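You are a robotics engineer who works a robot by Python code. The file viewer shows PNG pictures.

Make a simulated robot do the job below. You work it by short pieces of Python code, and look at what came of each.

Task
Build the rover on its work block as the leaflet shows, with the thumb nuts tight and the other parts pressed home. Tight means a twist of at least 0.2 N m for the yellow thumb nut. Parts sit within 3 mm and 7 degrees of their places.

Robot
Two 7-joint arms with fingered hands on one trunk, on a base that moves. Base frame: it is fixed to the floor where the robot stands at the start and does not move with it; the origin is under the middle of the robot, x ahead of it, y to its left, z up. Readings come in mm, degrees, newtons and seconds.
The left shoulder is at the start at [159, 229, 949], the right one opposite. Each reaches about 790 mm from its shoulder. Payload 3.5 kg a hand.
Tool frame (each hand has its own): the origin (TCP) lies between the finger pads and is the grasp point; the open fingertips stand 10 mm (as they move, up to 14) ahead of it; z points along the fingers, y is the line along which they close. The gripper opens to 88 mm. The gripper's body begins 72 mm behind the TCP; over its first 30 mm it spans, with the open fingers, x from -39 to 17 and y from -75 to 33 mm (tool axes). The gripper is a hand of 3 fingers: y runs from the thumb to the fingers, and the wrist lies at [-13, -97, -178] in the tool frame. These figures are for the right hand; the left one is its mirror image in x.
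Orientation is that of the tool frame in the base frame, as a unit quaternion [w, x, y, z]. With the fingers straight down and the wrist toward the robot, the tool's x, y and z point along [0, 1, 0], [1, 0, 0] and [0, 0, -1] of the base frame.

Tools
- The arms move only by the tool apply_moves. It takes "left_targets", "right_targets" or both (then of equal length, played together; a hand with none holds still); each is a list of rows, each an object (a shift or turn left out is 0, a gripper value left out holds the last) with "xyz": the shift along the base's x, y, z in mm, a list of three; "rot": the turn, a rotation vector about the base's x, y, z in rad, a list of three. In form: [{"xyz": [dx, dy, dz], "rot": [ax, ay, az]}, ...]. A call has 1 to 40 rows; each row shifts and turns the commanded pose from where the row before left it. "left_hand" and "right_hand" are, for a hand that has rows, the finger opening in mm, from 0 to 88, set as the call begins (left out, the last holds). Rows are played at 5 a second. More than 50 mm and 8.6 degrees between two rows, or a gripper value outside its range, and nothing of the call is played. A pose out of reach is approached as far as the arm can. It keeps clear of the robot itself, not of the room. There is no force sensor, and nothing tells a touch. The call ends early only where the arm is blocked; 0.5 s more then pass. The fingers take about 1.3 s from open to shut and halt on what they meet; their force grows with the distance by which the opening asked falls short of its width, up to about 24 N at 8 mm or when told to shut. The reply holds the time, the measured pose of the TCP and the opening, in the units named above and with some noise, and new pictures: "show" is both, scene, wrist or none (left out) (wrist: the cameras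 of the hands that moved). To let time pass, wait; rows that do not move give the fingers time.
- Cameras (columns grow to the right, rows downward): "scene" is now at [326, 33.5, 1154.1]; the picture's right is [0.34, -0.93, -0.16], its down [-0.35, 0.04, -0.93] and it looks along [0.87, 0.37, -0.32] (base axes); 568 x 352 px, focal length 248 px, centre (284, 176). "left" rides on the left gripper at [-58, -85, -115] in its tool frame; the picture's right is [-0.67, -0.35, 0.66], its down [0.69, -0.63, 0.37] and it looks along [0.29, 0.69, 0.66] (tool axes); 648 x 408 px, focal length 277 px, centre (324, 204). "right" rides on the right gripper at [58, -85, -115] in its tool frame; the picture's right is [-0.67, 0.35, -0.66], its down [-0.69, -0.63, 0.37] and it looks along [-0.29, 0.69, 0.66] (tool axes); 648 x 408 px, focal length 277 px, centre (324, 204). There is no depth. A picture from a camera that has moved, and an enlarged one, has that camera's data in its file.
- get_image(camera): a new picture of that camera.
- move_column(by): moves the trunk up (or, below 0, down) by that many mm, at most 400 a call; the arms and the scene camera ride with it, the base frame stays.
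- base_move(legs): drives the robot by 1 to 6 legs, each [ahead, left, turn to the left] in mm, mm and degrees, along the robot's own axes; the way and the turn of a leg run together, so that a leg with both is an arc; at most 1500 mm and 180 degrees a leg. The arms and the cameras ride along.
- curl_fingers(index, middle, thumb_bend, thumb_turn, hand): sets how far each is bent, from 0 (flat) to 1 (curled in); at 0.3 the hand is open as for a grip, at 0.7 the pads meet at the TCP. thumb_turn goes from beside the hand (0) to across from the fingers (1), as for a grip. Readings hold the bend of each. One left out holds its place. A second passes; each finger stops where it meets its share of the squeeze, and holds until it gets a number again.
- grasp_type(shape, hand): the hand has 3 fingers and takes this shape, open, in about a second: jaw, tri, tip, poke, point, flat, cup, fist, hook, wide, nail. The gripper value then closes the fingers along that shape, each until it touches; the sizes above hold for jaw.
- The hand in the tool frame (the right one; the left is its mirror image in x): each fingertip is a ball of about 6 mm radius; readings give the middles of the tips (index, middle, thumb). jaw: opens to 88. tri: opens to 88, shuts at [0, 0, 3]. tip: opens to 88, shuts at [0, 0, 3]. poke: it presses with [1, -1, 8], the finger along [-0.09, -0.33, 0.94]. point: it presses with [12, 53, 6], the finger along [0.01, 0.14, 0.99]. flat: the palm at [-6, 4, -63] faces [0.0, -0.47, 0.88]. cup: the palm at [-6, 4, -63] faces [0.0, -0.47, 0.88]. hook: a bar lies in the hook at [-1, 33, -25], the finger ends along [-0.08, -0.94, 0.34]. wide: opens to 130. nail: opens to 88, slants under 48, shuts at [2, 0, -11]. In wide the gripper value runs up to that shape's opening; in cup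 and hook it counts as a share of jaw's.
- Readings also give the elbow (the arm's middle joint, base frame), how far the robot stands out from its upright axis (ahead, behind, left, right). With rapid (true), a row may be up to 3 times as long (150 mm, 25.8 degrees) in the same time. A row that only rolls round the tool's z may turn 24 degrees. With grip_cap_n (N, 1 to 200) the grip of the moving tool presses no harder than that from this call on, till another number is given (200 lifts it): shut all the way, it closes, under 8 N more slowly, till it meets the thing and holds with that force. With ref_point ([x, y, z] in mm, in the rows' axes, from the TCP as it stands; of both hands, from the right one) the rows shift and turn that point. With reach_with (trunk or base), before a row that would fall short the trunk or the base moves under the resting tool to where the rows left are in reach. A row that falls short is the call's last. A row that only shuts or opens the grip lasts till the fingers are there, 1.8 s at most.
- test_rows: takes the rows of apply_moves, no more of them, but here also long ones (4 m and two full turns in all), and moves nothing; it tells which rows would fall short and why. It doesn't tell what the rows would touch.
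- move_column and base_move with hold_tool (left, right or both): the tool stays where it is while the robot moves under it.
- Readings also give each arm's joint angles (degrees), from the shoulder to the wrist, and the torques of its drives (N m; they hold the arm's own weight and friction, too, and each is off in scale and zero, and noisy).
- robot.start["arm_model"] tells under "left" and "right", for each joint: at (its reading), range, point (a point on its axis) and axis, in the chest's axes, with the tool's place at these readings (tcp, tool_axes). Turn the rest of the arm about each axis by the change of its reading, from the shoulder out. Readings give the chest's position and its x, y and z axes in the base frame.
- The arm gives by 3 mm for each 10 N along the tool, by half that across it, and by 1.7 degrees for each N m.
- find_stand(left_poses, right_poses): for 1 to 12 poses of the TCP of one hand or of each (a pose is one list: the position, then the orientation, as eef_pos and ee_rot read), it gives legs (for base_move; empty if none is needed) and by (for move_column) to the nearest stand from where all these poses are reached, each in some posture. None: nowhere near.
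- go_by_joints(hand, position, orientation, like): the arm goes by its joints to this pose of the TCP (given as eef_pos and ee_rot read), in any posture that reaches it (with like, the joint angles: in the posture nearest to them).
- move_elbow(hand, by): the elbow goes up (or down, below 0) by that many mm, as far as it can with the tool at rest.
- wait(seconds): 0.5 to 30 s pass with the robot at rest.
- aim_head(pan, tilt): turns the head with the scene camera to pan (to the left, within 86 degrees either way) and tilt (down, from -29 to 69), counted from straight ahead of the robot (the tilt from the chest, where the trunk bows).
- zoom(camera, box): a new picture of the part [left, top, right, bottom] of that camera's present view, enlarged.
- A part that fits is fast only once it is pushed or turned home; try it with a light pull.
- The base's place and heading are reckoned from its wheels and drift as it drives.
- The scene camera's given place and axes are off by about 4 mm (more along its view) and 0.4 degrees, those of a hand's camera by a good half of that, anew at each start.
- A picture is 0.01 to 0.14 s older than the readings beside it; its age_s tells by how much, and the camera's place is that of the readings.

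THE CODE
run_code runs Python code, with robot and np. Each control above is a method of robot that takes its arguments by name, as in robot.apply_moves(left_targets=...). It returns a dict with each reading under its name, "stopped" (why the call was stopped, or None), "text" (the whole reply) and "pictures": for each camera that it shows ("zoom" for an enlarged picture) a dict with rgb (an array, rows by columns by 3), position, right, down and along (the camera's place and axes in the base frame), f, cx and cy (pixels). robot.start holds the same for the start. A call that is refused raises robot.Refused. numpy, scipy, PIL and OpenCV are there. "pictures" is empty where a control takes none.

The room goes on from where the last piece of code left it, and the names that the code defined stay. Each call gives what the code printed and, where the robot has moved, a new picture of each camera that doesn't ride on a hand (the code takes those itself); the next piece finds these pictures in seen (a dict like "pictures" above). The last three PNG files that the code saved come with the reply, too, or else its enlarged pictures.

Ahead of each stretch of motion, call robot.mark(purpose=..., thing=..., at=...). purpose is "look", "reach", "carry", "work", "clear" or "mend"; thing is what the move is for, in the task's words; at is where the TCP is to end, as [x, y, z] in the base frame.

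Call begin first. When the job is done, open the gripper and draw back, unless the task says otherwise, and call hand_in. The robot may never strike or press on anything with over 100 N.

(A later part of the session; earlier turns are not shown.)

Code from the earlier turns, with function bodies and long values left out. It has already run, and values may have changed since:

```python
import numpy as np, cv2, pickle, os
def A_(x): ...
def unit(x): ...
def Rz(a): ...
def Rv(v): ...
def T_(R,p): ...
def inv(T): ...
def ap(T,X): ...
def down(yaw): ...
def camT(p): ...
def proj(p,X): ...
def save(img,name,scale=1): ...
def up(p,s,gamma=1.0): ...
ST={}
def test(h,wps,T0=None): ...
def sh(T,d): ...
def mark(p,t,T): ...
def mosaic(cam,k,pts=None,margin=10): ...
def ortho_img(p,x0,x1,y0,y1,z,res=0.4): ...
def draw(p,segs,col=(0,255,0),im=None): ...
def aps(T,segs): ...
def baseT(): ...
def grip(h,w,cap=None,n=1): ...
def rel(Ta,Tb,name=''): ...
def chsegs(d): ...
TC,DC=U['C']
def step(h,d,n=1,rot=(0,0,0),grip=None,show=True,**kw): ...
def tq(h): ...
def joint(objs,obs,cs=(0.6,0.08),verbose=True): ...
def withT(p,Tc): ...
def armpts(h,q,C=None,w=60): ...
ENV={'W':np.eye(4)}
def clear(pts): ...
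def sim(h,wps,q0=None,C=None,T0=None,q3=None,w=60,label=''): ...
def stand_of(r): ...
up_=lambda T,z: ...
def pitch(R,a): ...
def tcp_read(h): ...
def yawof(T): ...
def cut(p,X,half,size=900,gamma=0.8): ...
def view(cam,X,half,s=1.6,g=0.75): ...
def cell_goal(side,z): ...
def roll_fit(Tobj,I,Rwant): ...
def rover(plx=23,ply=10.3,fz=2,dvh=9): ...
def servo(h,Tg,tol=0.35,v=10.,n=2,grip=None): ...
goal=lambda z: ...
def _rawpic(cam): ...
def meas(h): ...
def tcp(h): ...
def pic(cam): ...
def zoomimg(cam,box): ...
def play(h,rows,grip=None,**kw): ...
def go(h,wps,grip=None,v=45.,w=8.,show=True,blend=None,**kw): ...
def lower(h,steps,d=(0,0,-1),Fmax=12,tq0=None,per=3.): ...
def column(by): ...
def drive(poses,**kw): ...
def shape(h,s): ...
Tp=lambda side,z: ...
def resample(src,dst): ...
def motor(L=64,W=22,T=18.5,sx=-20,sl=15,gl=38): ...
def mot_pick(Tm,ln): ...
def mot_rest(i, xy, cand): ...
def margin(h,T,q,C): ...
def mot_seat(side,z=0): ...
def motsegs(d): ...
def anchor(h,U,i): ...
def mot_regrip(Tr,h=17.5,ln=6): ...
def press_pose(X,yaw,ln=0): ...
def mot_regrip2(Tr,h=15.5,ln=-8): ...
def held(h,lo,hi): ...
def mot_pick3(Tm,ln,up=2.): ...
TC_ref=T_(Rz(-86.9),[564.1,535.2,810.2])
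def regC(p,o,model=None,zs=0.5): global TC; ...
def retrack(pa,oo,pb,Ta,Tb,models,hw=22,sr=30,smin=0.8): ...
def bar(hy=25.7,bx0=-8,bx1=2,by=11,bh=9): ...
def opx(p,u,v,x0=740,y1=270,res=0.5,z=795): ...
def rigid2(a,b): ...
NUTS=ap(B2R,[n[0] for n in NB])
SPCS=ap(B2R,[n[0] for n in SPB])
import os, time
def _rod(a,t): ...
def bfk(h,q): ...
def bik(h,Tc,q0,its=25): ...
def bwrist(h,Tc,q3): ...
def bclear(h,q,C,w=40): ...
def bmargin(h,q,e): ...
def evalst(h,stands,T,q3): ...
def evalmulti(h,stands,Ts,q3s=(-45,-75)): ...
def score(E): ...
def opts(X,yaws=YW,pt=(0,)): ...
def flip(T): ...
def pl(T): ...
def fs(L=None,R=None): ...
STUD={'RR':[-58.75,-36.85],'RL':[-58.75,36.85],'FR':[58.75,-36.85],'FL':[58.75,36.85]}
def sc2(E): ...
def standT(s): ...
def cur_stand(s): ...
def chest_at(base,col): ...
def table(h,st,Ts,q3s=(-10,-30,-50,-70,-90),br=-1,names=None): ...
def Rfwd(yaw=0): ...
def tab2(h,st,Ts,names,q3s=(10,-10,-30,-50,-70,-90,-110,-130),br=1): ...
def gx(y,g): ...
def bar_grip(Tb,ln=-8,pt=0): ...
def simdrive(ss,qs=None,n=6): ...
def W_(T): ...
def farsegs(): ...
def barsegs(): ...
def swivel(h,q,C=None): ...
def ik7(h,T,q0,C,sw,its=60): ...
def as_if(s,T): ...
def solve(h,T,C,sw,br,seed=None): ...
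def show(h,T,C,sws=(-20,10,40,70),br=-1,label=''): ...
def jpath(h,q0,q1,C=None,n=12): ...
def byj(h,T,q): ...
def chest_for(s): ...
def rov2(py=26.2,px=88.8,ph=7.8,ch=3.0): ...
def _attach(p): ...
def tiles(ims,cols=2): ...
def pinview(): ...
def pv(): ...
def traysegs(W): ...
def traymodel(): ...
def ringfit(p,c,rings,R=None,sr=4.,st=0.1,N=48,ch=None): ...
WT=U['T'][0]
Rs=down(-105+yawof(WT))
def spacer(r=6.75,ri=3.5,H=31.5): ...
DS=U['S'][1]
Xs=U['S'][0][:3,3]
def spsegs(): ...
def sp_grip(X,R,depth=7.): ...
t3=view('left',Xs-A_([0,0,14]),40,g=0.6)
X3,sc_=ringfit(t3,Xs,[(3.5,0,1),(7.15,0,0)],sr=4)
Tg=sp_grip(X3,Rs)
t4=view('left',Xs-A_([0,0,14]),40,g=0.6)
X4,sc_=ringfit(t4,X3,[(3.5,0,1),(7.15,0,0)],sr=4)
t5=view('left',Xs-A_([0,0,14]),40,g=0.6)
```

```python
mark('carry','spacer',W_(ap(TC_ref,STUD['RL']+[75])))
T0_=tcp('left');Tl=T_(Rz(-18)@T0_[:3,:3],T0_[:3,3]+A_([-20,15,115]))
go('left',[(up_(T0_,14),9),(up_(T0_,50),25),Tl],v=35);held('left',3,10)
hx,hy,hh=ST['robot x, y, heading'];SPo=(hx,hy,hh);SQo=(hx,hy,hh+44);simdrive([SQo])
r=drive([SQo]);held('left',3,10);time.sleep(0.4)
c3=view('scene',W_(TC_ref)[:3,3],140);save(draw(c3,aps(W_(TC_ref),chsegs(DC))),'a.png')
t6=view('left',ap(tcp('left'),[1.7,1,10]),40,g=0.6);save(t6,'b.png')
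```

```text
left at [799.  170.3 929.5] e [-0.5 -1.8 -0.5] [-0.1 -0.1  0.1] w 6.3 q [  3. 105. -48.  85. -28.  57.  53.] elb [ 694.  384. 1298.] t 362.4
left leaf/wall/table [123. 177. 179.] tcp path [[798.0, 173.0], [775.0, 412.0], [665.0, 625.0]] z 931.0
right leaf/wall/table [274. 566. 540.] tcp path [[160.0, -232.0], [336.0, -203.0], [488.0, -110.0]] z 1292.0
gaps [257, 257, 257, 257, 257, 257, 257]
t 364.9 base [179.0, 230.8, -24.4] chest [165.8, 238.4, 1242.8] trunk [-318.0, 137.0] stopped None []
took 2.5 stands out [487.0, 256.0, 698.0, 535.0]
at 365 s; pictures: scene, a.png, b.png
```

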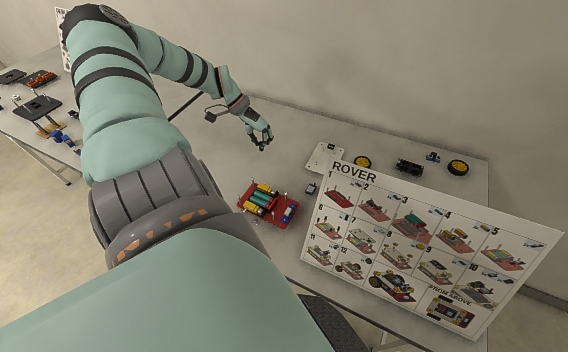

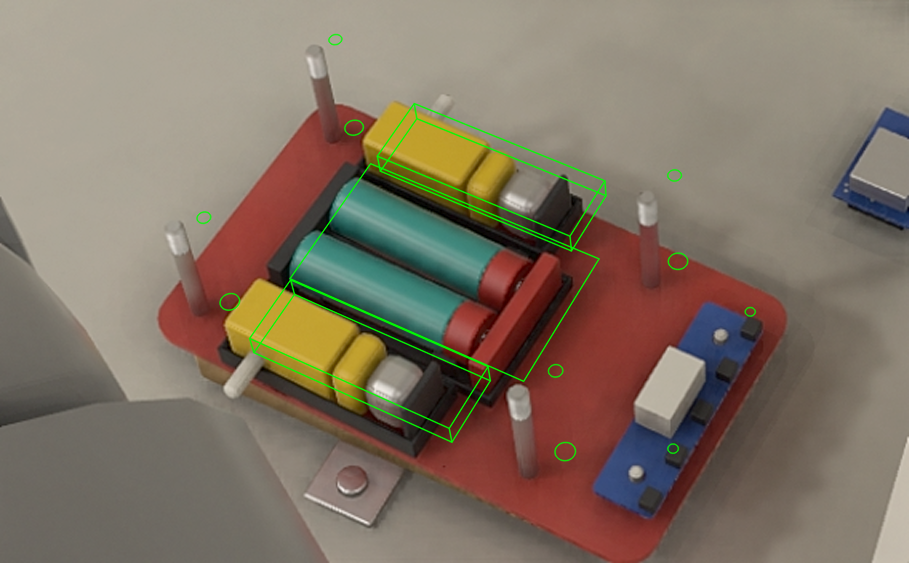

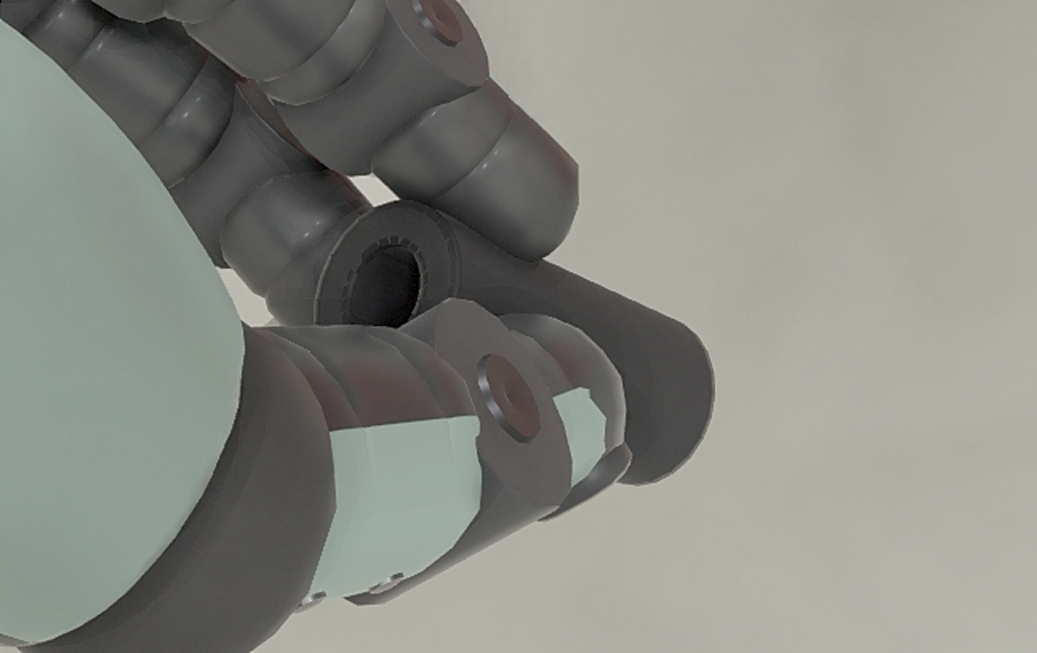

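```python
DPm=dict(py=26.1,px=88.6,ph=8.6,ch=2.84)
def rovm():
    M=rov2(**DPm)
    for k in ('fL','fR','rL','rR'): M['y'+k]=('cyl',M['b'+k],M['s'+k],2.9)
    return M
oc3={'srL':(315,50),'srR':(173,227),'sfL':(646,197),'sfR':(517,391),'pL':(721,334),'pR':(637,470)}
TC=W_(TC_ref);regC(c3,oc3,rovm());TC_Q=TC.copy()
o6={'out':[(400,199),(352,226),(322,270),(314,310),(458,262),(446,222)],'in':[(395,245),(356,278),(420,285),(404,321)],'bot':[(714,385),(704,345),(700,442),(670,474),(640,485)],'side':[(570,271),(660,313)]}
IS0=T_(inv(T0_)[:3,:3],[1.7,0.2,-4.3])
U=joint({'S':dict(m=spacer(**DS),T=tcp('left')@IS0,dof='xyzuv',prior=[.7,.7,.4,3,3,1])},[(t6,{'S':o6})],cs=(.02,.02));IS=inv(tcp('left'))@U['S'][0];rel(IS0,IS,'in hand')
def upright(R,IS):
    """turn tool orientation R so that the held part's axis is along the chassis' z"""
    a=R@IS[:3,2];n=np.cross(a,TC[:3,2]);return Rv(unit(n)*np.arcsin(np.linalg.norm(n)))@R if np.linalg.norm(n)>1e-6 else R
def sp_over(k,gap,R): return T_(R,ap(TC,STUD[k]+[46.2+gap])-R@ap(IS,[0,0,-DS['H']]))
Rq=upright(down(-100),IS);Th=sp_over('RL',6,Rq);mark('carry','spacer',sp_over('RL',-38,Rq))
sim('left',[up_(Th,20),Th]);test('left',[up_(Th,20),Th])
go('left',[up_(Th,20),(Th,10)],v=30);held('left',3,10);time.sleep(0.6)
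Xh=ap(TC,STUD['RL']+[52]);h1=view('left',Xh,50,g=0.6);s1=view('scene',Xh,50,g=0.6)
segs=aps(tcp('left')@IS,spsegs())+aps(TC,chsegs(DC))
save(h1,'a.png');save(s1,'b.png');save(draw(up(pic('left'),2,0.7),segs),'c.png')
```

```text
C [561.3  548.86 809.64] [  0.    -0.01 -88.62] sd [0.79 0.84 0.48 0.1  0.1  0.19] 
 rms 0.31 [('s0.pR', 0.43), ('s0.srR', 0.35), ('s0.srL', 0.31)] cam dev [0.01]
S [673.99 617.85 934.38] [ 2.78 -0.83 25.8 ] sd [0.14 0.34 0.34 0.36 0.25] 
 rms 0.16 [('l0.bot', 0.2), ('l0.in', 0.16), ('l0.side', 0.16)] cam dev [0.]
in hand offset [ 1.14 -1.13 -0.01] rot [ 2.68 -0.8   0.  ]
 q [ -4. 106. -48.  91. -31.  64.  31.] err 0 margin 41(j2) leaf/wall/table [174. 356. 155.] elbow [ 438.  703. 1300.]
 q [ -3. 102. -48.  89. -34.  64.  32.] err 0 margin 45(j2) leaf/wall/table [176. 375. 135.] elbow [ 438.  707. 1280.]
every row is in reach
left fingertips at the last pose, as now bent (base frame): [[586.0, 603.0, 886.0], [602.0, 598.0, 886.0], [595.0, 619.0, 886.0]]
left at [594.4 609.6 888.7] e [ 1.8 -0.5 -0.2] [0.  0.1 0.1] w 6.2 q [ -2. 103. -50.  90. -32.  63.  31.] elb [ 442.  705. 1283.] t 366.4
at 366 s; pictures: scene, a.png, b.png, c.png
```

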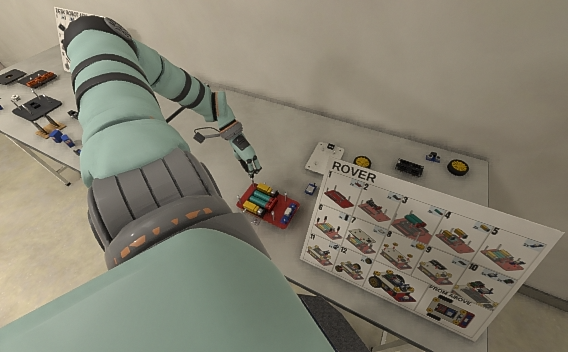

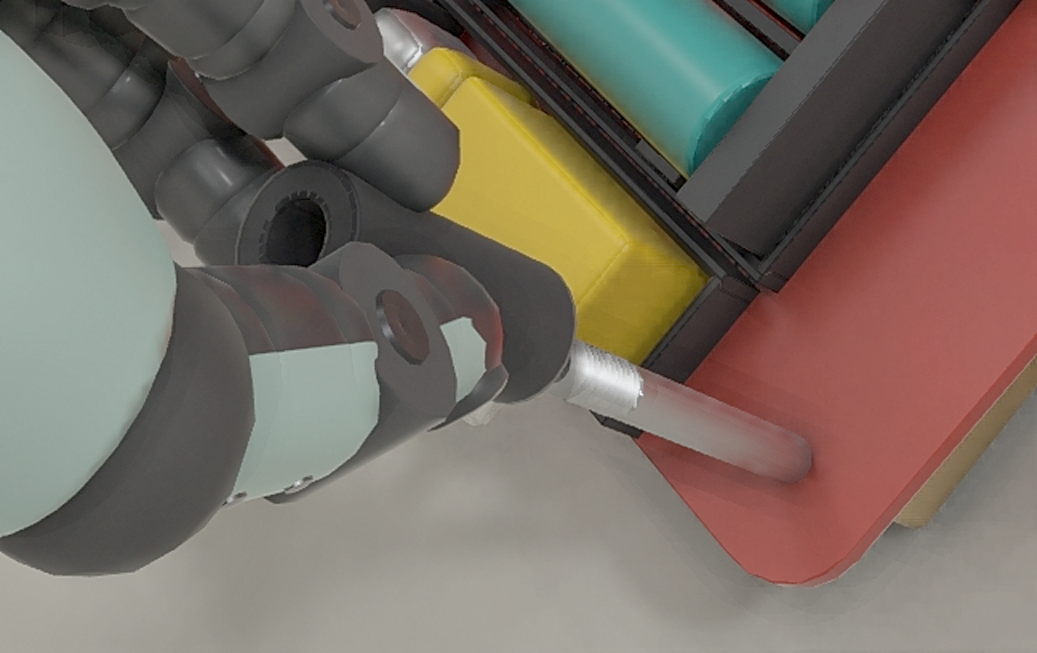

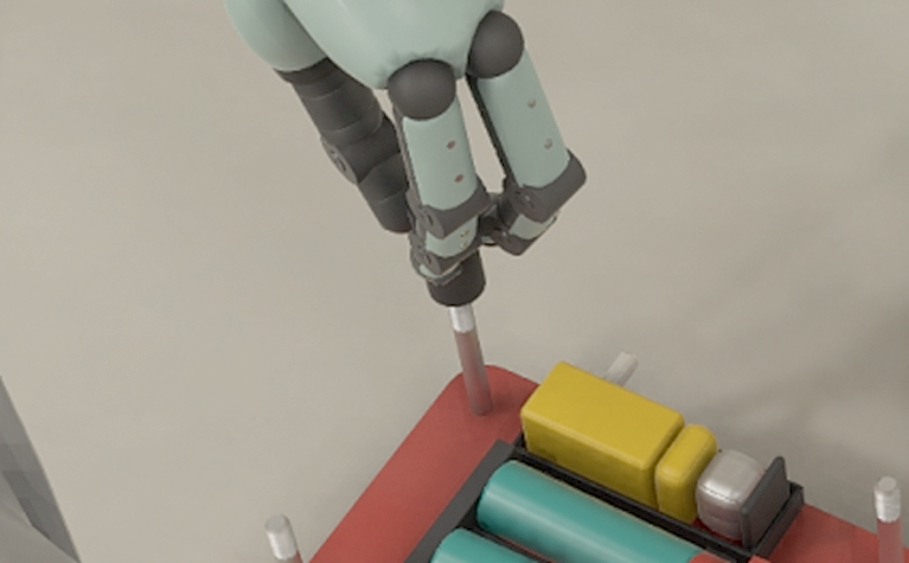

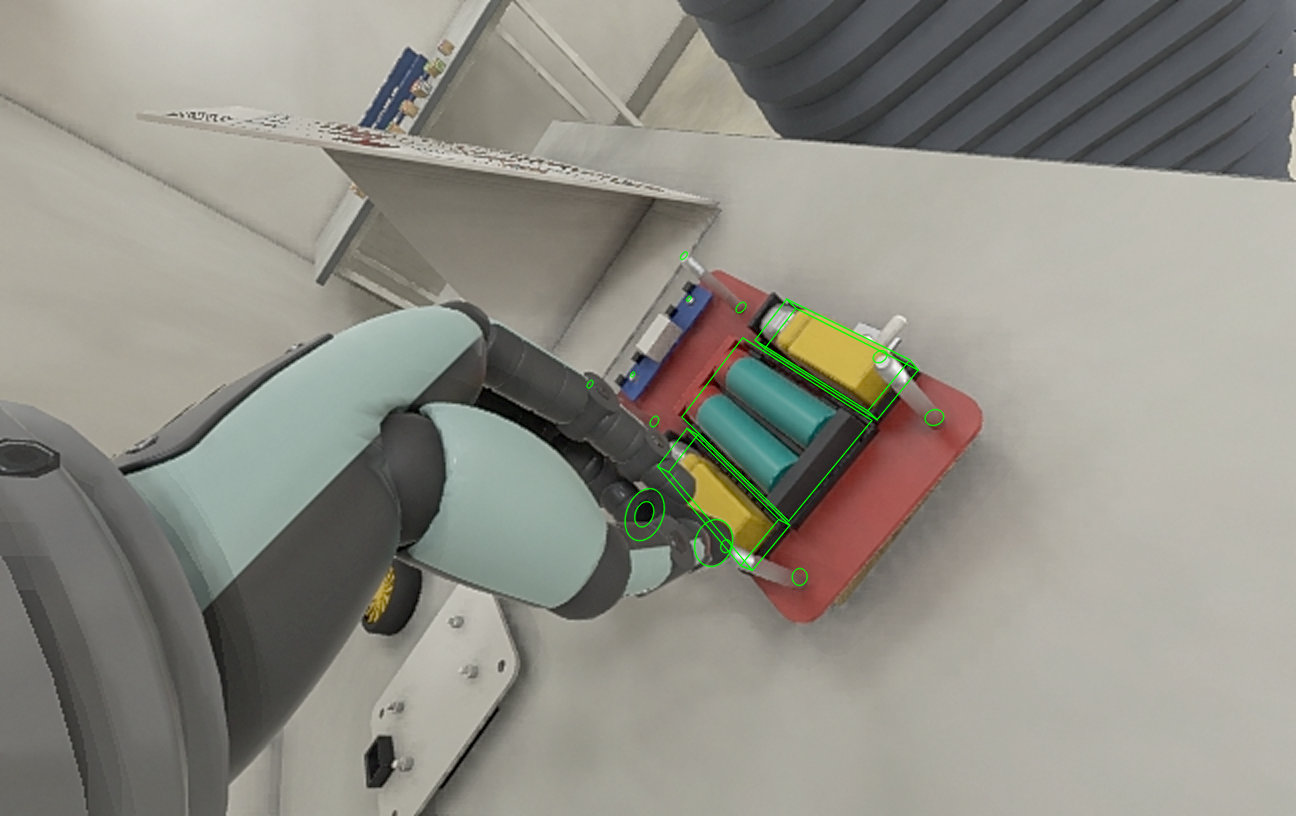

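```python
src='''
def snap(p,pts,rng=4.,sig=1.2):
    im=cv2.GaussianBlur(p['rgb'].astype('float32'),(0,0),sig);gx=cv2.Sobel(im,-1,1,0)/8;gy=cv2.Sobel(im,-1,0,1)/8;out=[]
    for u,v in pts:
        k=int(rng)+2;a=gx[int(v)-k:int(v)+k+1,int(u)-k:int(u)+k+1].ravel();b=gy[int(v)-k:int(v)+k+1,int(u)-k:int(u)+k+1].ravel()
        w,V=np.linalg.eigh([[a@a,a@b],[a@b,b@b]]);n=V[:,1];t=V[:,0];s=np.arange(-rng,rng+.01,0.2);m=0
        for j in (-3,-1.5,0,1.5,3):
            X=(A_([u,v])-0.5+s[:,None]*n+j*t).astype('float32')[None];m=m+cv2.remap(gx,X[...,0],X[...,1],cv2.INTER_LINEAR)[0]*n[0]+cv2.remap(gy,X[...,0],X[...,1],cv2.INTER_LINEAR)[0]*n[1]
        m=np.linalg.norm(m,axis=1);out.append(tuple(A_([u,v])+s[np.argmax(m)]*n))
    return out
def snapall(p,o,**k): return {n:(snap(p,v,**k) if np.ndim(v)==2 else v) for n,v in o.items()}
def marks(p,*os_,im=None):
    im=np.ascontiguousarray(p['rgb'].copy()) if im is None else im
    for o in os_:
        for v in o.values():
            for u_,v_ in np.atleast_2d(A_(v)): cv2.circle(im,(int((u_-.5)*16),int((v_-.5)*16)),28,(255,0,255),-1,cv2.LINE_AA,4)
    return im
def sil(p,T,g,ts=(0,1)):
    """the two outline lines of a ('cyl',p0,p1,r)"""
    a,b=ap(T,g[1]),ap(T,g[2]);o=camT(p)[:3,3];ax=unit(b-a);w=(o-a)-ax*((o-a)@ax);d=np.linalg.norm(w);w/=d;n=np.cross(ax,w);c=g[3]/d
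    return [A_([a+(b-a)*t+g[3]*(c*w+s*np.sqrt(1-c*c)*n) for t in ts]) for s in (1,-1)]
'''
open('lib17.py','a').write(src);exec(src)
oh={'S':snapall(h1,{'bot':[(576,322),(568,285),(540,393),(515,402)],'side':[(470,231),(505,246),(540,261)],'in':[(305,198),(270,235),(327,228)]}),'C':snapall(h1,{'yrL':[(670,379),(720,397),(770,420),(670,440),(700,451),(760,474)],'brL':(787,456)})}
os1={'S':snapall(s1,{'side':[(427,283),(481,258),(483,272)],'bot':[(437,300),(478,297),(447,304)]}),'C':snapall(s1,{'yrL':[(452,322),(456,345),(460,362),(474,322),(479,345),(482,360)],'srR':(277,522),'sfL':(888,485)})}
U=joint({'S':dict(m=spacer(**DS),T=tcp('left')@IS,dof='xyzuv',prior=[.7,.7,.4,2,2,1]),'C':dict(m=rovm(),T=TC,dof='xyzw',prior=[3,3,1,1,1,.3])},[(h1,oh),(s1,os1)],cs=(1.0,.15))
TS_,TCn=U['S'][0],U['C'][0];D=inv(TCn@T_(np.eye(3),STUD['RL']+[46.2]))@TS_;print('bottom vs tip',ap(D,[0,0,-DS['H']]),'axis',np.degrees(D[:2,2]))
ims=[]
for i,(p,o) in enumerate(((h1,oh),(s1,os1))):
    pp=withT(p,U['cams'][i]);ims.append(marks(pp,o['S'],o['C'],im=draw(pp,aps(TS_,spsegs())+sil(pp,TCn,rovm()['yrL'])+sil(pp,TS_,spacer(**DS)['side']))))
save(tiles([ims[0][100:560,200:900],ims[1][100:560,200:900]],1),'a.png')
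```

```text
S [597.21 608.08 893.14] [-0.09 -0.45  4.91] sd [0.57 0.62 0.37 0.63 0.39] 
C [562.88 549.72 808.9 ] [  0.    -0.01 -88.66] sd [0.64 0.64 0.55 0.19] 
 rms 0.25 [('s1.sfL', 0.45), ('s1.side', 0.36), ('s1.yrL', 0.35)] cam dev [0.36 0.43]
bottom vs tip [ 1.25 -0.91  6.74] axis [-0.05 -0.45]
at 366 s; pictures: a.png
```

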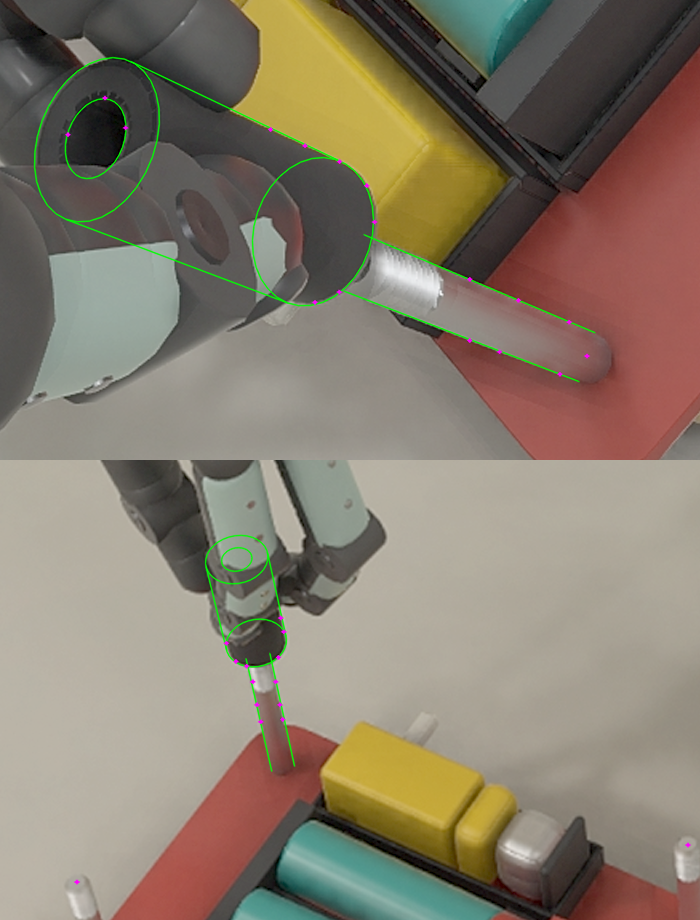

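```python
e=ap(D,[0,0,-DS['H']]);TC=TCn;d=-TC[:3,:3]@A_([e[0],e[1],e[2]-2.5])
step('left',d,2,show=False);tq0=tq('left');time.sleep(0.3)
lower('left',[6,5],Fmax=3.5,tq0=tq0,per=2.5)
time.sleep(0.4);h2=view('left',Xh,50,g=0.6);s2=view('scene',Xh,50,g=0.6);save(tiles([h2['rgb'][100:560,100:900],s2['rgb'][100:560,100:900]],1),'a.png')
```

```text
cmd 6.0 lag 0.8 F [-0.2 -0.3 -0.6] w 6.2
 cmd 11.0 lag 0.5 F [-0.4 -0.7 -0.5] w 6.2
at 369 s; pictures: scene, a.png
```

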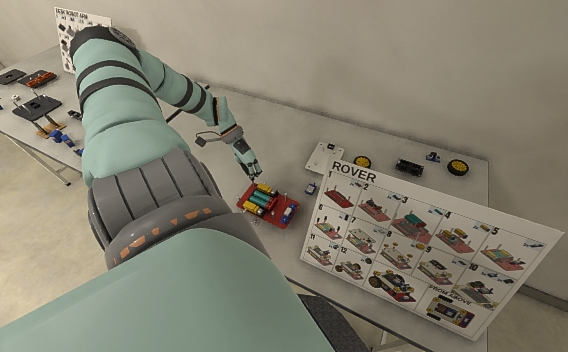

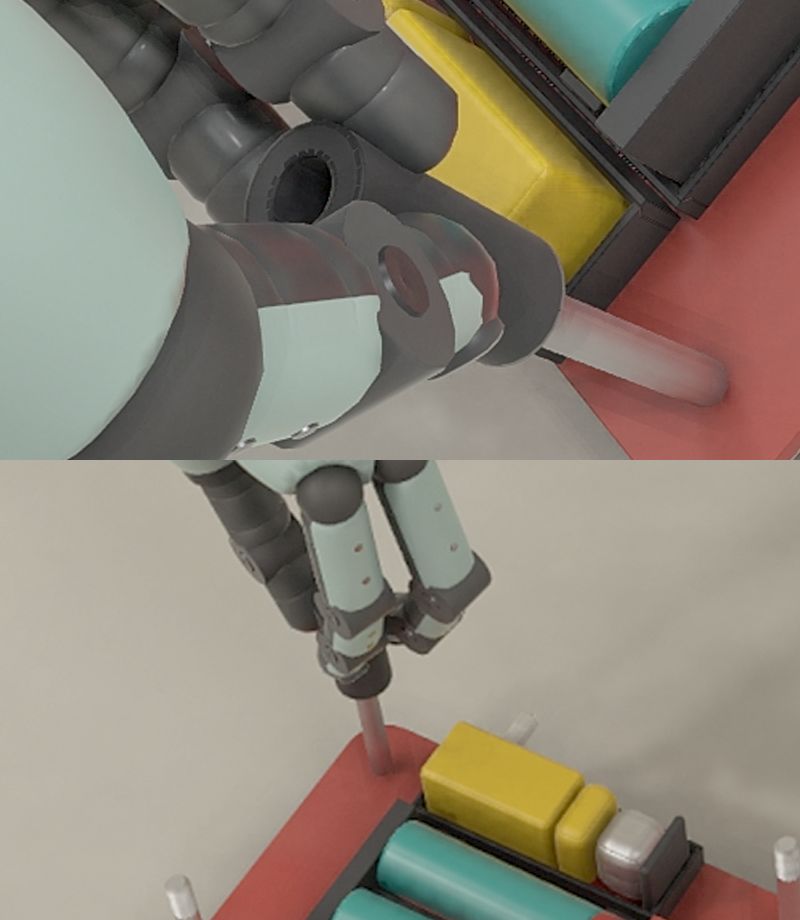

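```python
mark('work','spacer',sh(tcp('left'),[0,0,-29]))
lower('left',[29],Fmax=3.5,tq0=tq0,per=6)
mark('clear','spacer',sh(tcp('left'),[0,0,60]))
grip('left',22)
T0_=tcp('left');go('left',[(up_(T0_,30),15)],show=False);time.sleep(0.3)
h3=view('left',ap(TC,STUD['RL']+[20]),50,g=0.6);s3=view('scene',TC[:3,3],140);save(h3,'a.png');save(s3,'b.png')
```

```text
cmd 29.0 lag 0.0 F [-0.7 -0.5 -0.1] w 6.2
width 20.7 tips [[-5.7, 16.5, 3.5], [8.7, 16.3, 3.0], [-0.3, -16.2, 2.9]] pos [595.2, 607.8, 845.5] None
at 372 s; pictures: scene, a.png, b.png
```

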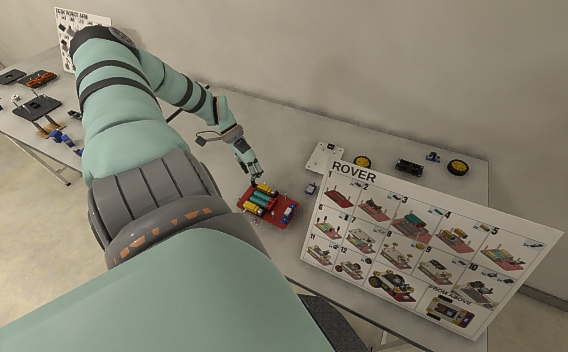

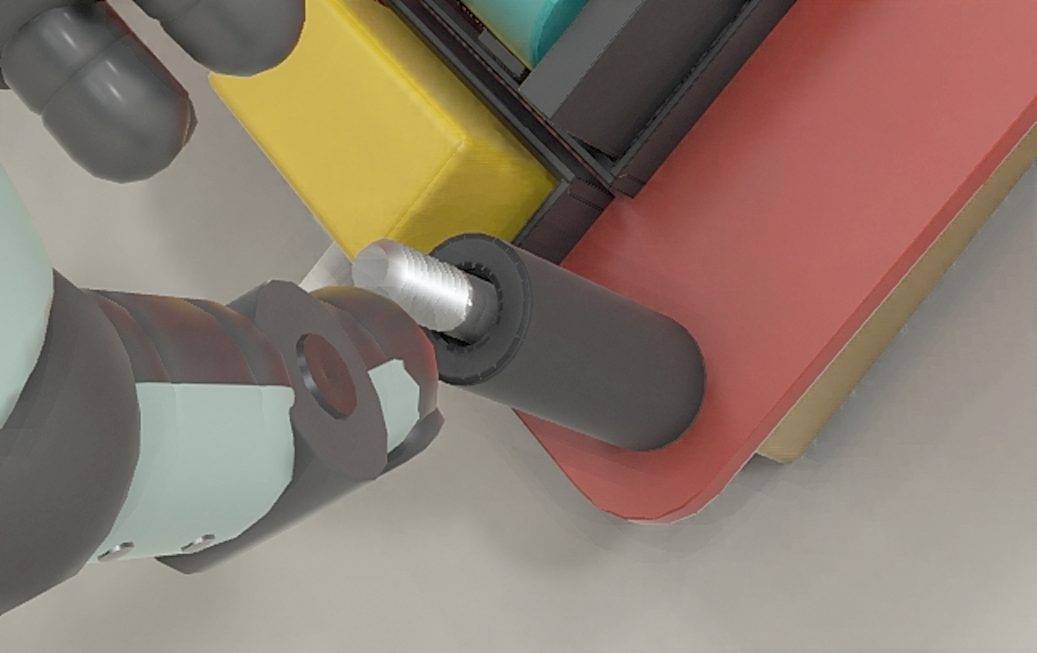

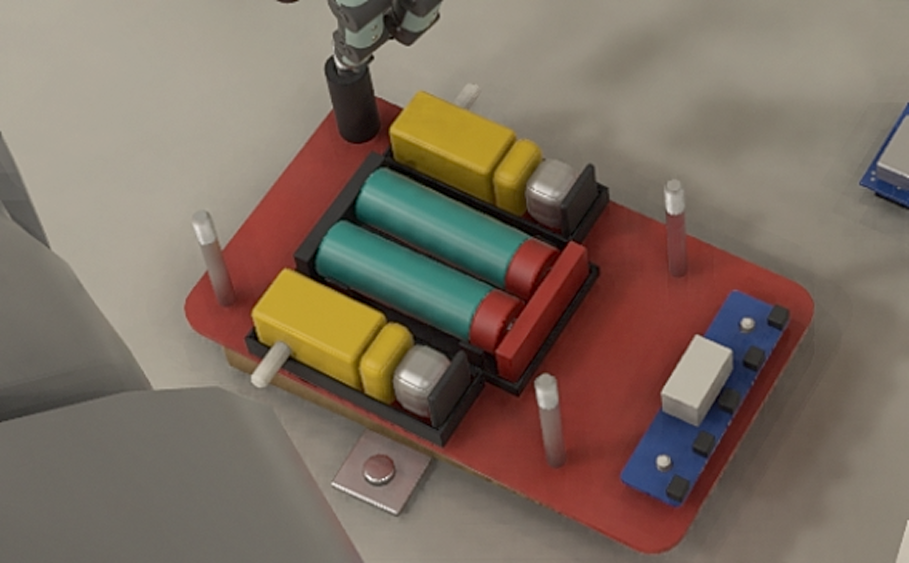

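```python
src='''
def settle(t=0.6): time.sleep(t)
def reg_tray(p,W,left,rng=25):
    """register the tray by the yellow nuts still on it"""
    C=A_([ap(W,NUTS[i]) for i in left]);x0,y0=C[:,:2].min(0)-rng-18;x1,y1=C[:,:2].max(0)+rng+18;res=0.5
    im=ortho_img(p,x0,x1,y0,y1,C[0,2],res).astype('float32');m=((im[...,1]-im[...,2])/(im[...,1]+5)>0.45).astype('float32')
    t=np.zeros_like(m)
    for c in C: cv2.circle(t,(int(round((c[0]-x0)/res)),int(round((y1-c[1])/res))),26,1,-1)
    k=int(rng/res);s=cv2.matchTemplate(m,t[k:-k,k:-k],cv2.TM_CCOEFF_NORMED);_,v,_,(i,j)=cv2.minMaxLoc(s);d=A_([(i-k)*res,-(j-k)*res,0])
    X=A_([ringfit(p,c+d,[(3.2,0,1)],sr=6)[0] for c in C]);e=X-C;d=np.median(e,0);print('tray shift',d.round(1),'score',round(v,2),'spread',np.abs(e-d).max().round(1))
    if v<0.55: raise RuntimeError('tray not found')
    return sh(W,[d[0],d[1],0])
def autoC(pref,Tref,names,half=140,sr=70,smin=0.7):
    global TC
    p=view('scene',Tref[:3,3],half);M=rovm();o={n:proj(pref,ap(Tref,M[n])) for n in names}
    oo=retrack(pref,{'C':o},p,{'C':Tref},{'C':Tref},{'C':M},hw=24,sr=sr,smin=smin)['C']
    d=A_([oo[n]-proj(p,ap(Tref,M[n])) for n in oo]);ok=np.linalg.norm(d-np.median(d,0),axis=1)<14;oo={n:oo[n] for n,k in zip(list(oo),ok) if k}
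    if len(oo)<4: raise RuntimeError('chassis not found')
    TC=Tref.copy();regC(p,oo,M);print(len(oo),'points');return p
def armcheck(h,lim=35):
    q=A_(ST[h+'_joint angles']);c=A_(clear(armpts(h,q)[0]));print(' sw',round(swivel(h,q)),'clear',c.round(0))
    if c[0]<lim: raise RuntimeError('near the leaflet')
def to_stand(s,h,T,via=(),grip=None):
    """put the hand where it will be T after the drive to s, then drive"""
    Tp=baseT()@inv(standT(s))@T;go(h,list(via)+[Tp],grip=grip,v=40);simdrive([s]);return drive([s])
def fetch_spacer(i,via=()):
    global WT,IS0
    Rs=down(-105+yawof(WT));X=ap(WT,SPCS[i]);mark('reach','spacer',X)
    to_stand(SPo,'left',T_(Rs,X+A_([-15,25,100])),via,grip=28);settle()
    p=up(mosaic('left',2,[ap(WT,x) for x in list(SPCS)+list(NUTS)],margin=40),1,0.7);WT=reg_tray(p,WT,range(4));ENV['W']=T_(Rz(yawof(WT)),np.r_[WT[:2,3],0])
    X,s=ringfit(p,ap(WT,SPCS[i]),[(3.5,0,1),(7.15,0,0)],sr=4);print('spacer',X.round(1),(X-ap(WT,SPCS[i])).round(1),round(s,1))
    go('left',[up_(sp_grip(X,Rs),21)],v=30,blend=0);armcheck('left');settle()
    p=view('left',X-A_([0,0,8]),45,g=0.6);X2,s=ringfit(p,X,[(3.5,0,1),(7.15,0,0)],sr=4);print('again',(X2-X).round(1),round(s,1))
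    if s<6.5: save(draw(p,aps(T_(np.eye(3),X2),spsegs())),'a.png');raise RuntimeError('spacer unclear')
    Tg=sp_grip(X2,Rs);go('left',[(up_(Tg,14),9),(Tg,7)],show=False);settle()
    p=view('left',X2-A_([0,0,14]),40,g=0.6);X3,s=ringfit(p,X2,[(3.5,0,1),(7.15,0,0)],sr=3);print('at grip',(X3-X2).round(1),round(s,1))
    if np.linalg.norm(X3-X2)>1.1: go('left',[sp_grip(X3,Rs)],v=3,show=False)
    grip('left',0,10);held('left',3,10);IS0=T_(inv(tcp('left'))[:3,:3],[2.5,-0.6,-4.3])
    p=view('left',X2-A_([0,0,14]),40,g=0.6);save(draw(p,aps(T_(np.eye(3),X3),spsegs())),'a.png')
'''
open('lib17.py','a').write(src);exec(src)
TC_Q=TC.copy();regC(s3,{'srR':(201,216),'sfL':(673,186),'sfR':(545,380),'pL':(748,322),'pR':(664,460)},rovm());TC_Q=TC.copy();REFQ=(s3,TC.copy())
T0_=tcp('left');fetch_spacer(1,via=[up_(T0_,25)])
```

```text
C [561.16 548.86 809.61] [ -0.    -0.   -88.51] sd [0.79 0.84 0.49 0.1  0.1  0.22] 
 rms 0.16 [('s0.pR', 0.26), ('s0.sfL', 0.2), ('s0.sfR', 0.1)] cam dev [0.]
left at [707.1 605.3 918.8] e [-0.7 -0.9 -1.3] [ 0.1  0.2 -0.3] w 26.3 q [  6. 102. -48.  86. -26.  42.  74.] elb [ 452.  703. 1285.] t 374.9
left leaf/wall/table [120. 172. 169.] tcp path [[704.0, 605.0], [802.0, 383.0], [810.0, 142.0]] z 921.0
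right leaf/wall/table [267. 539. 594.] tcp path [[486.0, -117.0], [331.0, -205.0], [154.0, -229.0]] z 1292.0
gaps [233, 234, 236, 237, 238, 238, 239]
t 377.4 base [171.3, 238.7, -68.7] chest [166.9, 249.7, 1242.3] trunk [-318.0, 137.0] stopped None []
took 2.5 stands out [487.0, 264.0, 680.0, 535.0]
tray shift [-1.3 -3.6  0. ] score 0.87 spread 2.2
spacer [827.3 111.5 819.3] [0. 0. 0.] 8.1
left at [825.8 112.7 836. ] e [-0.2  0.8  0.2] [ 0.2 -0.1 -0. ] w 26.3 q [ 15.  85. -53.  69. -37.  44.  75.] elb [ 697.  360. 1195.] t 379.4
 sw 34 clear [ 98. 178.  85.]
again [-0.6  0.3  0. ] 10.9
at grip [0.5 1.6 0. ] 10.5
width 7.1 tips [[-4.5, 2.2, 0.9], [9.7, 11.0, 2.7], [-0.2, -6.9, 1.4]] pos [824.4, 113.0, 814.8] None
at 383 s; pictures: scene, a.png
```

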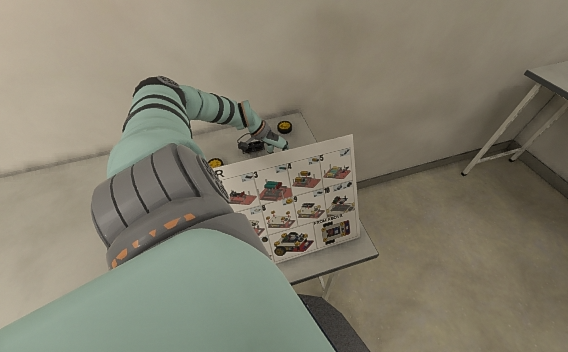

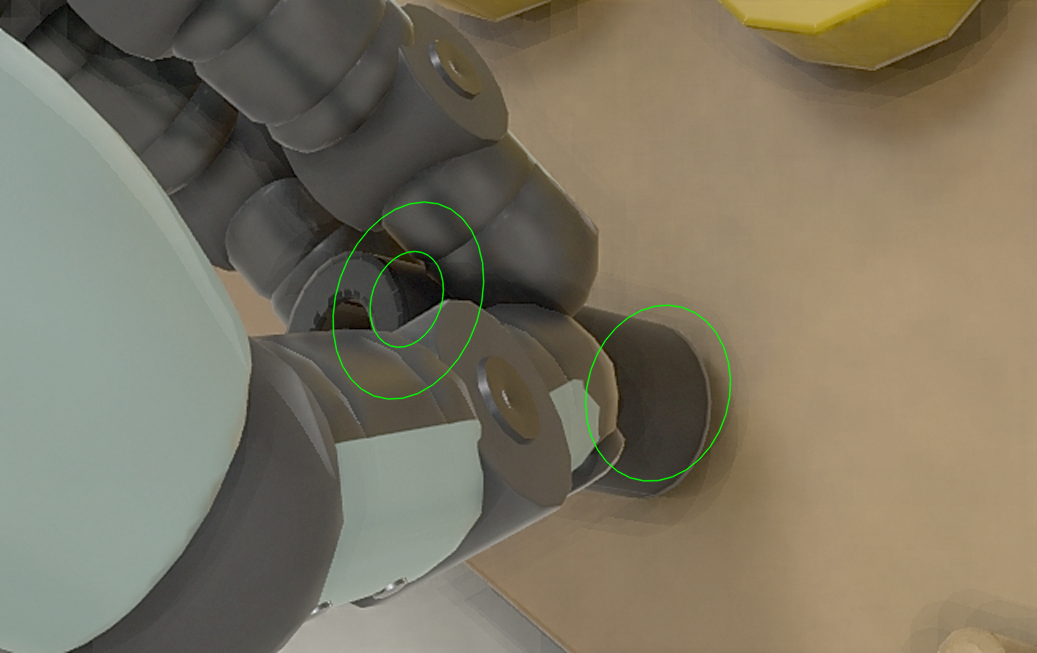

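```python
mark('mend','spacer',tcp('left'))
grip('left',27);settle(1.0)
X=ap(tcp('left'),[1.7,0.8,-4.3]);p=view('left',X-A_([0,0,14]),40,g=0.6);X3,s=ringfit(p,X,[(3.5,0,1),(7.15,0,0)],sr=6);print(X3,s,'in tool',ap(inv(tcp('left')),X3),ST['left_fingertips'])
save(draw(p,aps(T_(np.eye(3),X3),spsegs())),'a.png')
```

```text
width 26.8 tips [[-5.2, 19.1, 3.3], [10.0, 20.1, 2.6], [0.2, -20.3, 2.4]] pos [824.5, 113.0, 814.9] None
[828.94 113.28 819.29] 11.011825561523438 in tool [ 3.43  0.39 -4.3 ] [[-5.2, 19.1, 3.3], [10.0, 20.1, 2.6], [0.2, -20.3, 2.4]]
at 384 s; pictures: scene, a.png
```

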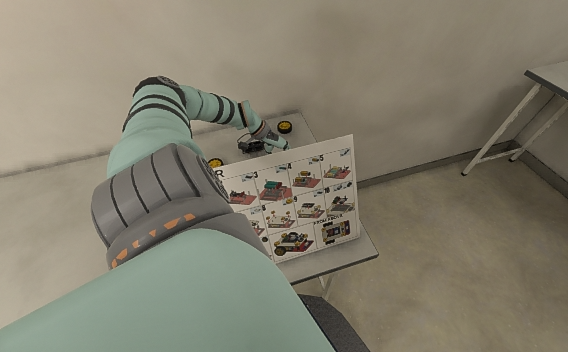

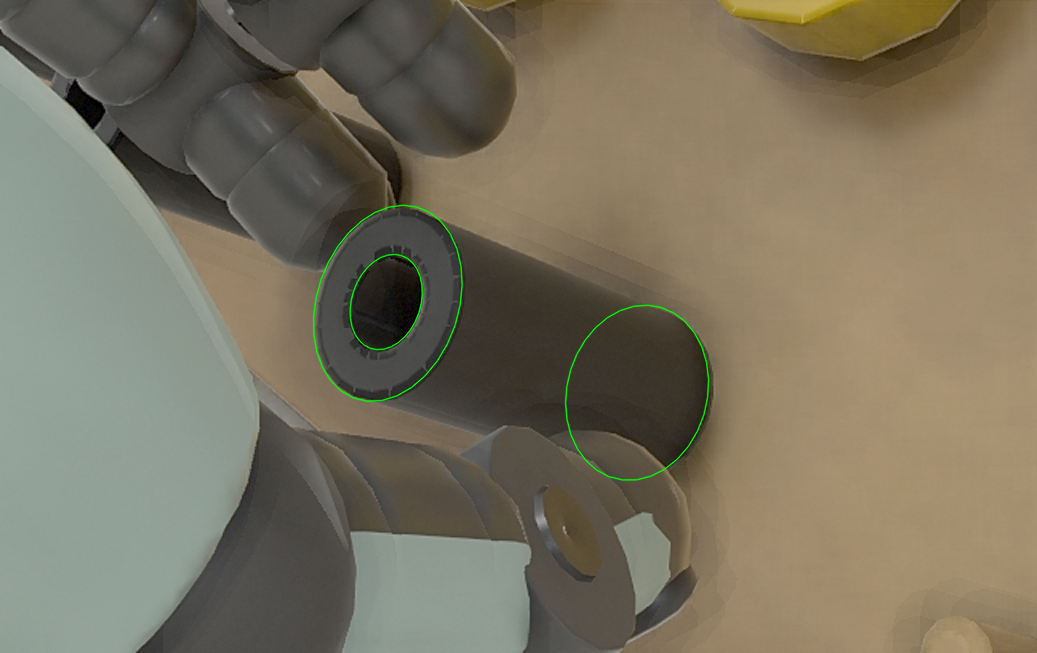

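```python
def sp_grip(X,R,depth=7.): return T_(R,A_(X)-A_([0,0,depth])-R@A_([0.7,0.3,2.7]))
Rs=tcp('left')[:3,:3];go('left',[sp_grip(X3,Rs)],v=2,show=False);settle()
p=view('left',X-A_([0,0,14]),40,g=0.6);X4,s=ringfit(p,X3,[(3.5,0,1),(7.15,0,0)],sr=3);print('in tool',ap(inv(tcp('left')),X4))
grip('left',0,7);settle(1.0);grip('left',0,7)
p=view('left',X-A_([0,0,14]),40,g=0.6);save(draw(p,aps(T_(np.eye(3),X4),spsegs())),'a.png')
```

```text
in tool [ 0.27  0.58 -4.3 ]
width 5.5 tips [[-4.7, 9.0, 4.0], [10.4, 5.8, 3.9], [-0.4, -13.2, 2.9]] pos [827.1, 113.5, 814.7] None
width 2.9 tips [[-6.3, 7.9, 4.1], [9.0, 4.4, 2.6], [1.3, -12.3, 2.7]] pos [827.0, 113.5, 814.9] None
at 387 s; pictures: scene, a.png
```

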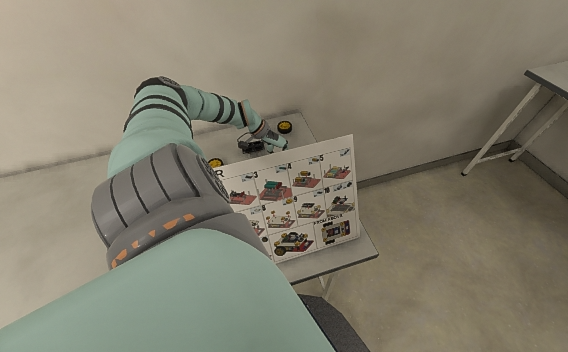

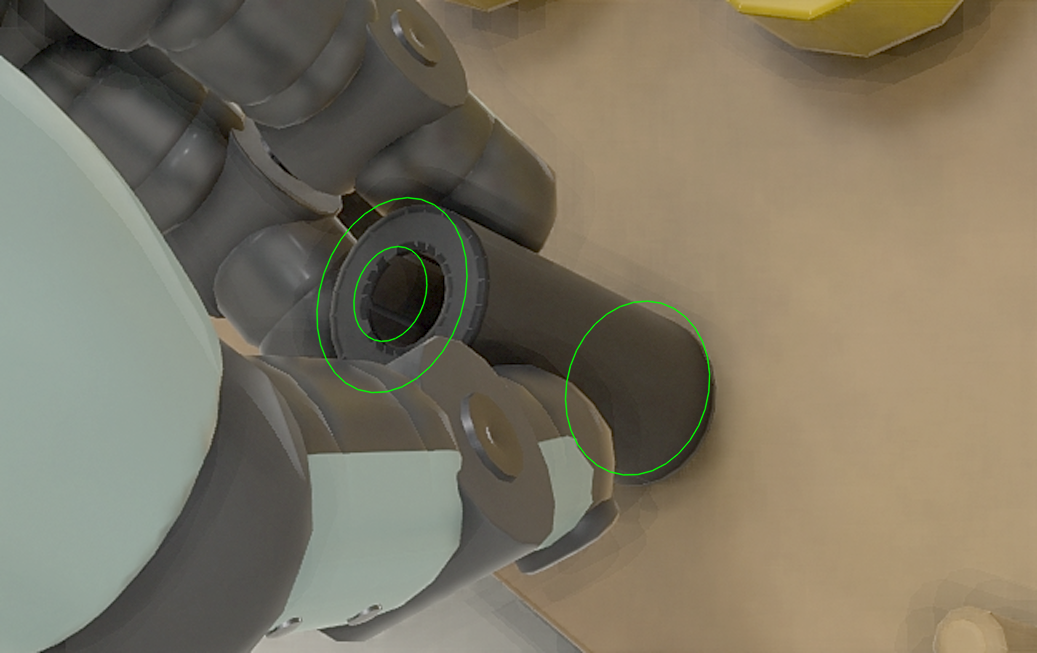

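```python
mark('carry','spacer',W_(ap(TC_ref,STUD['FL']+[75])))
T0_=tcp('left');IS0=T_(inv(T0_)[:3,:3],[0,-1.2,-4.3])
def inhand(): return up(zoomimg('left',[290,230,410,230+120*408/648]),1.4,0.6)
pa=inhand()
Tl=T_(Rz(-18)@T0_[:3,:3],T0_[:3,3]+A_([-25,25,115]))
go('left',[(up_(T0_,14),9),(up_(T0_,50),25),Tl],v=35);print(ST['left_fingertips']);settle()
pb=inhand();save(tiles([pa['rgb'],pb['rgb']],1),'a.png')
```

```text
left at [803.7 138.7 930.3] e [ 0.9 -0.2  1. ] [ 0.2 -0.1  0. ] w 2.6 q [ 13. 100. -50.  80. -38.  60.  61.] elb [ 697.  375. 1277.] t 389.0
[[-6.3, 7.9, 4.1], [8.7, 6.2, 3.9], [1.4, -10.5, 3.2]]
at 389 s; pictures: scene, a.png
```

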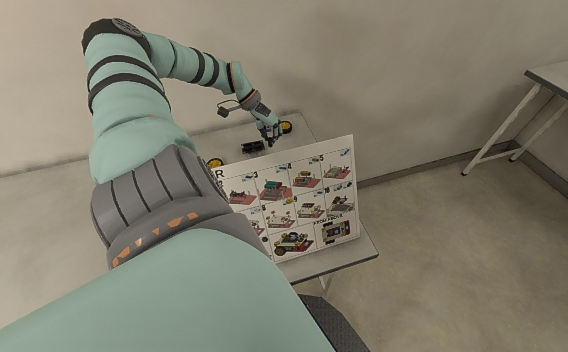

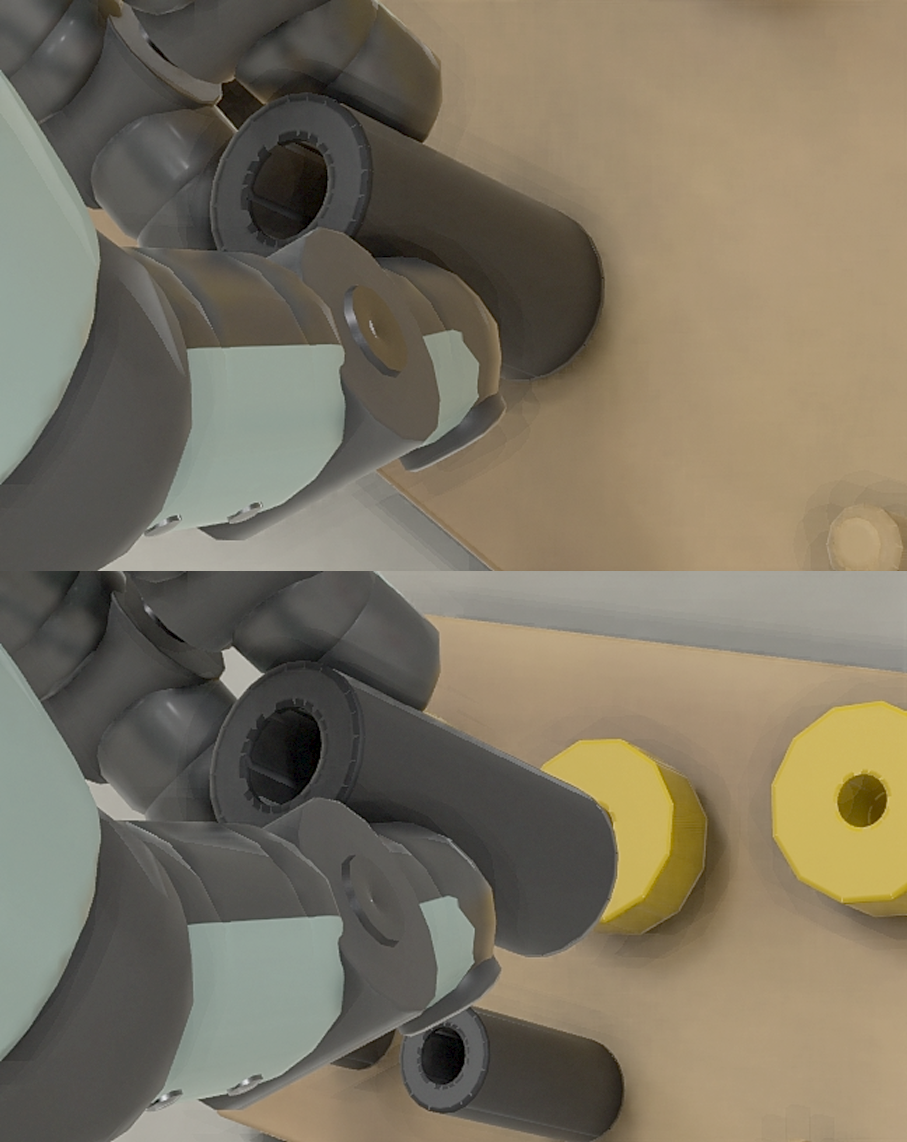

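```python
src='''
def nsnap(p,P,rng,sig=1.2,minmag=1.0,sign=0):
    """P: image polyline (N,2); move each point along its normal to the strongest edge"""
    im=cv2.GaussianBlur(p['rgb'].astype('float32'),(0,0),sig);t=np.gradient(P,axis=0);t/=np.linalg.norm(t,axis=1)[:,None];n=np.c_[t[:,1],-t[:,0]];s=np.arange(-rng-1,rng+1.01,0.25);v=0
    for j in (-3,-1.5,0,1.5,3):
        X=(P[:,None]-0.5+s[None,:,None]*n[:,None]+j*t[:,None]).astype('float32');v=v+cv2.remap(im,X[...,0],X[...,1],cv2.INTER_LINEAR)/5
    d=(v[:,8:]-v[:,:-8])/2;m=np.linalg.norm(d,axis=2)*(1-0.35*(s[4:-4]/rng)**2)
    if sign: m=m*(d.sum(2)*sign>0)
    k=m.argmax(1);H,W=im.shape[:2];ok=(m.max(1)>minmag)&(P[:,0]>rng)&(P[:,0]<W-rng)&(P[:,1]>rng)&(P[:,1]<H-rng)
    return [tuple(x) for x in (P+s[4:-4][k][:,None]*n)[ok]]
def arc_by_dir(p,T,c,r,ref,a0,a1,N=7):
    """points of the circle (c,r in T's xy plane) by angle from the side that faces the camera"""
    w=ap(inv(T),camT(p)[:3,3])-A_(c);b=np.arctan2(w[1],w[0]);t=b+np.radians(np.linspace(a0,a1,N));return proj(p,ap(T,A_(c)+r*np.c_[np.cos(t),np.sin(t),0*t]))
def line_px(p,L,N=5): return proj(p,L[0]+(L[1]-L[0])*np.linspace(0,1,N)[:,None])
def sp_obs_hand(p,T,rng):
    H=DS['H'];o={}
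    L=sil(p,T,spacer(**DS)['side'],(0.42,0.92));L=min(L,key=lambda l:proj(p,l)[:,1].mean());o['side']=nsnap(p,line_px(p,L,6),rng)
    a=arc_by_dir(p,T,[0,0,-H],DS['r'],0,-80,80,11);a=a[a[:,0]>a[:,0].max()-0.75*np.ptp(a[:,0])];o['bot']=nsnap(p,a,rng)
    a=arc_by_dir(p,T,[0,0,0],DS['ri'],0,0,345,24);c=proj(p,T[:3,3]);k=np.where(a[:,1]<c[1]+0.15*np.ptp(a[:,1]))[0];k=k[np.argsort(np.arctan2(-(a[k,1]-c[1]-0.16*np.ptp(a[:,1])),a[k,0]-c[0]))];o['in']=nsnap(p,a[k],rng,sign=-1)
    return {k:v for k,v in o.items() if len(v)}
def fit_inhand(IS0,show=True):
    p=view('left',ap(tcp('left'),[1.7,1,10]),40,g=0.6);T=tcp('left')@IS0
    for rng in (22,10,4):
        o=sp_obs_hand(p,T,rng);U=joint({'S':dict(m=spacer(**DS),T=tcp('left')@IS0,dof='xyzuv',prior=[1,1,.4,4,4,1])},[(p,{'S':o})],cs=(.02,.02),verbose=rng==4);T=U['S'][0]
    IS=inv(tcp('left'))@T;rel(IS0,IS,'in hand');return IS,marks(p,o,im=draw(p,aps(T,spsegs())+sil(p,T,spacer(**DS)['side'])))
'''
open('lib17.py','a').write(src);exec(src)
simdrive([SQo]);r=drive([SQo]);held('left',1.5,10);settle()
CN=['srR','sfL','sfR','pL','pR','mfoR','mroR','mfoL','HrtoR','HrtoL','HbtoR']
pc=autoC(*REFQ,CN)
IS,im=fit_inhand(IS0);save(im,'a.png');save(draw(pc,aps(TC,chsegs(DC))),'b.png')
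```

```text
left leaf/wall/table [130. 170. 180.] tcp path [[802.0, 141.0], [792.0, 385.0], [691.0, 607.0]] z 932.0
right leaf/wall/table [275. 567. 540.] tcp path [[150.0, -229.0], [329.0, -204.0], [486.0, -113.0]] z 1292.0
gaps [257, 257, 257, 256, 256, 256, 255]
t 391.6 base [170.1, 235.1, -24.7] chest [160.4, 240.7, 1242.7] trunk [-318.0, 137.0] stopped None []
took 2.6000000000000227 stands out [487.0, 256.0, 695.0, 535.0]
C [562.58 547.08 809.6 ] [  0.01  -0.   -88.74] sd [0.77 0.81 0.48 0.1  0.1  0.16] 
 rms 0.14 [('s0.srR', 0.34), ('s0.sfL', 0.18), ('s0.mroR', 0.11)] cam dev [0.]
11 points
S [694.74 602.9  934.98] [ 1.87 -3.05 26.32] sd [0.13 0.37 0.39 0.32 0.18] 
 rms 0.19 [('l0.bot', 0.22), ('l0.in', 0.22), ('l0.side', 0.11)] cam dev [0.]
in hand offset [-1.46 -0.55 -0.21] rot [ 1.7  -3.01 -0.  ]
at 392 s; pictures: scene, a.png, b.png
```

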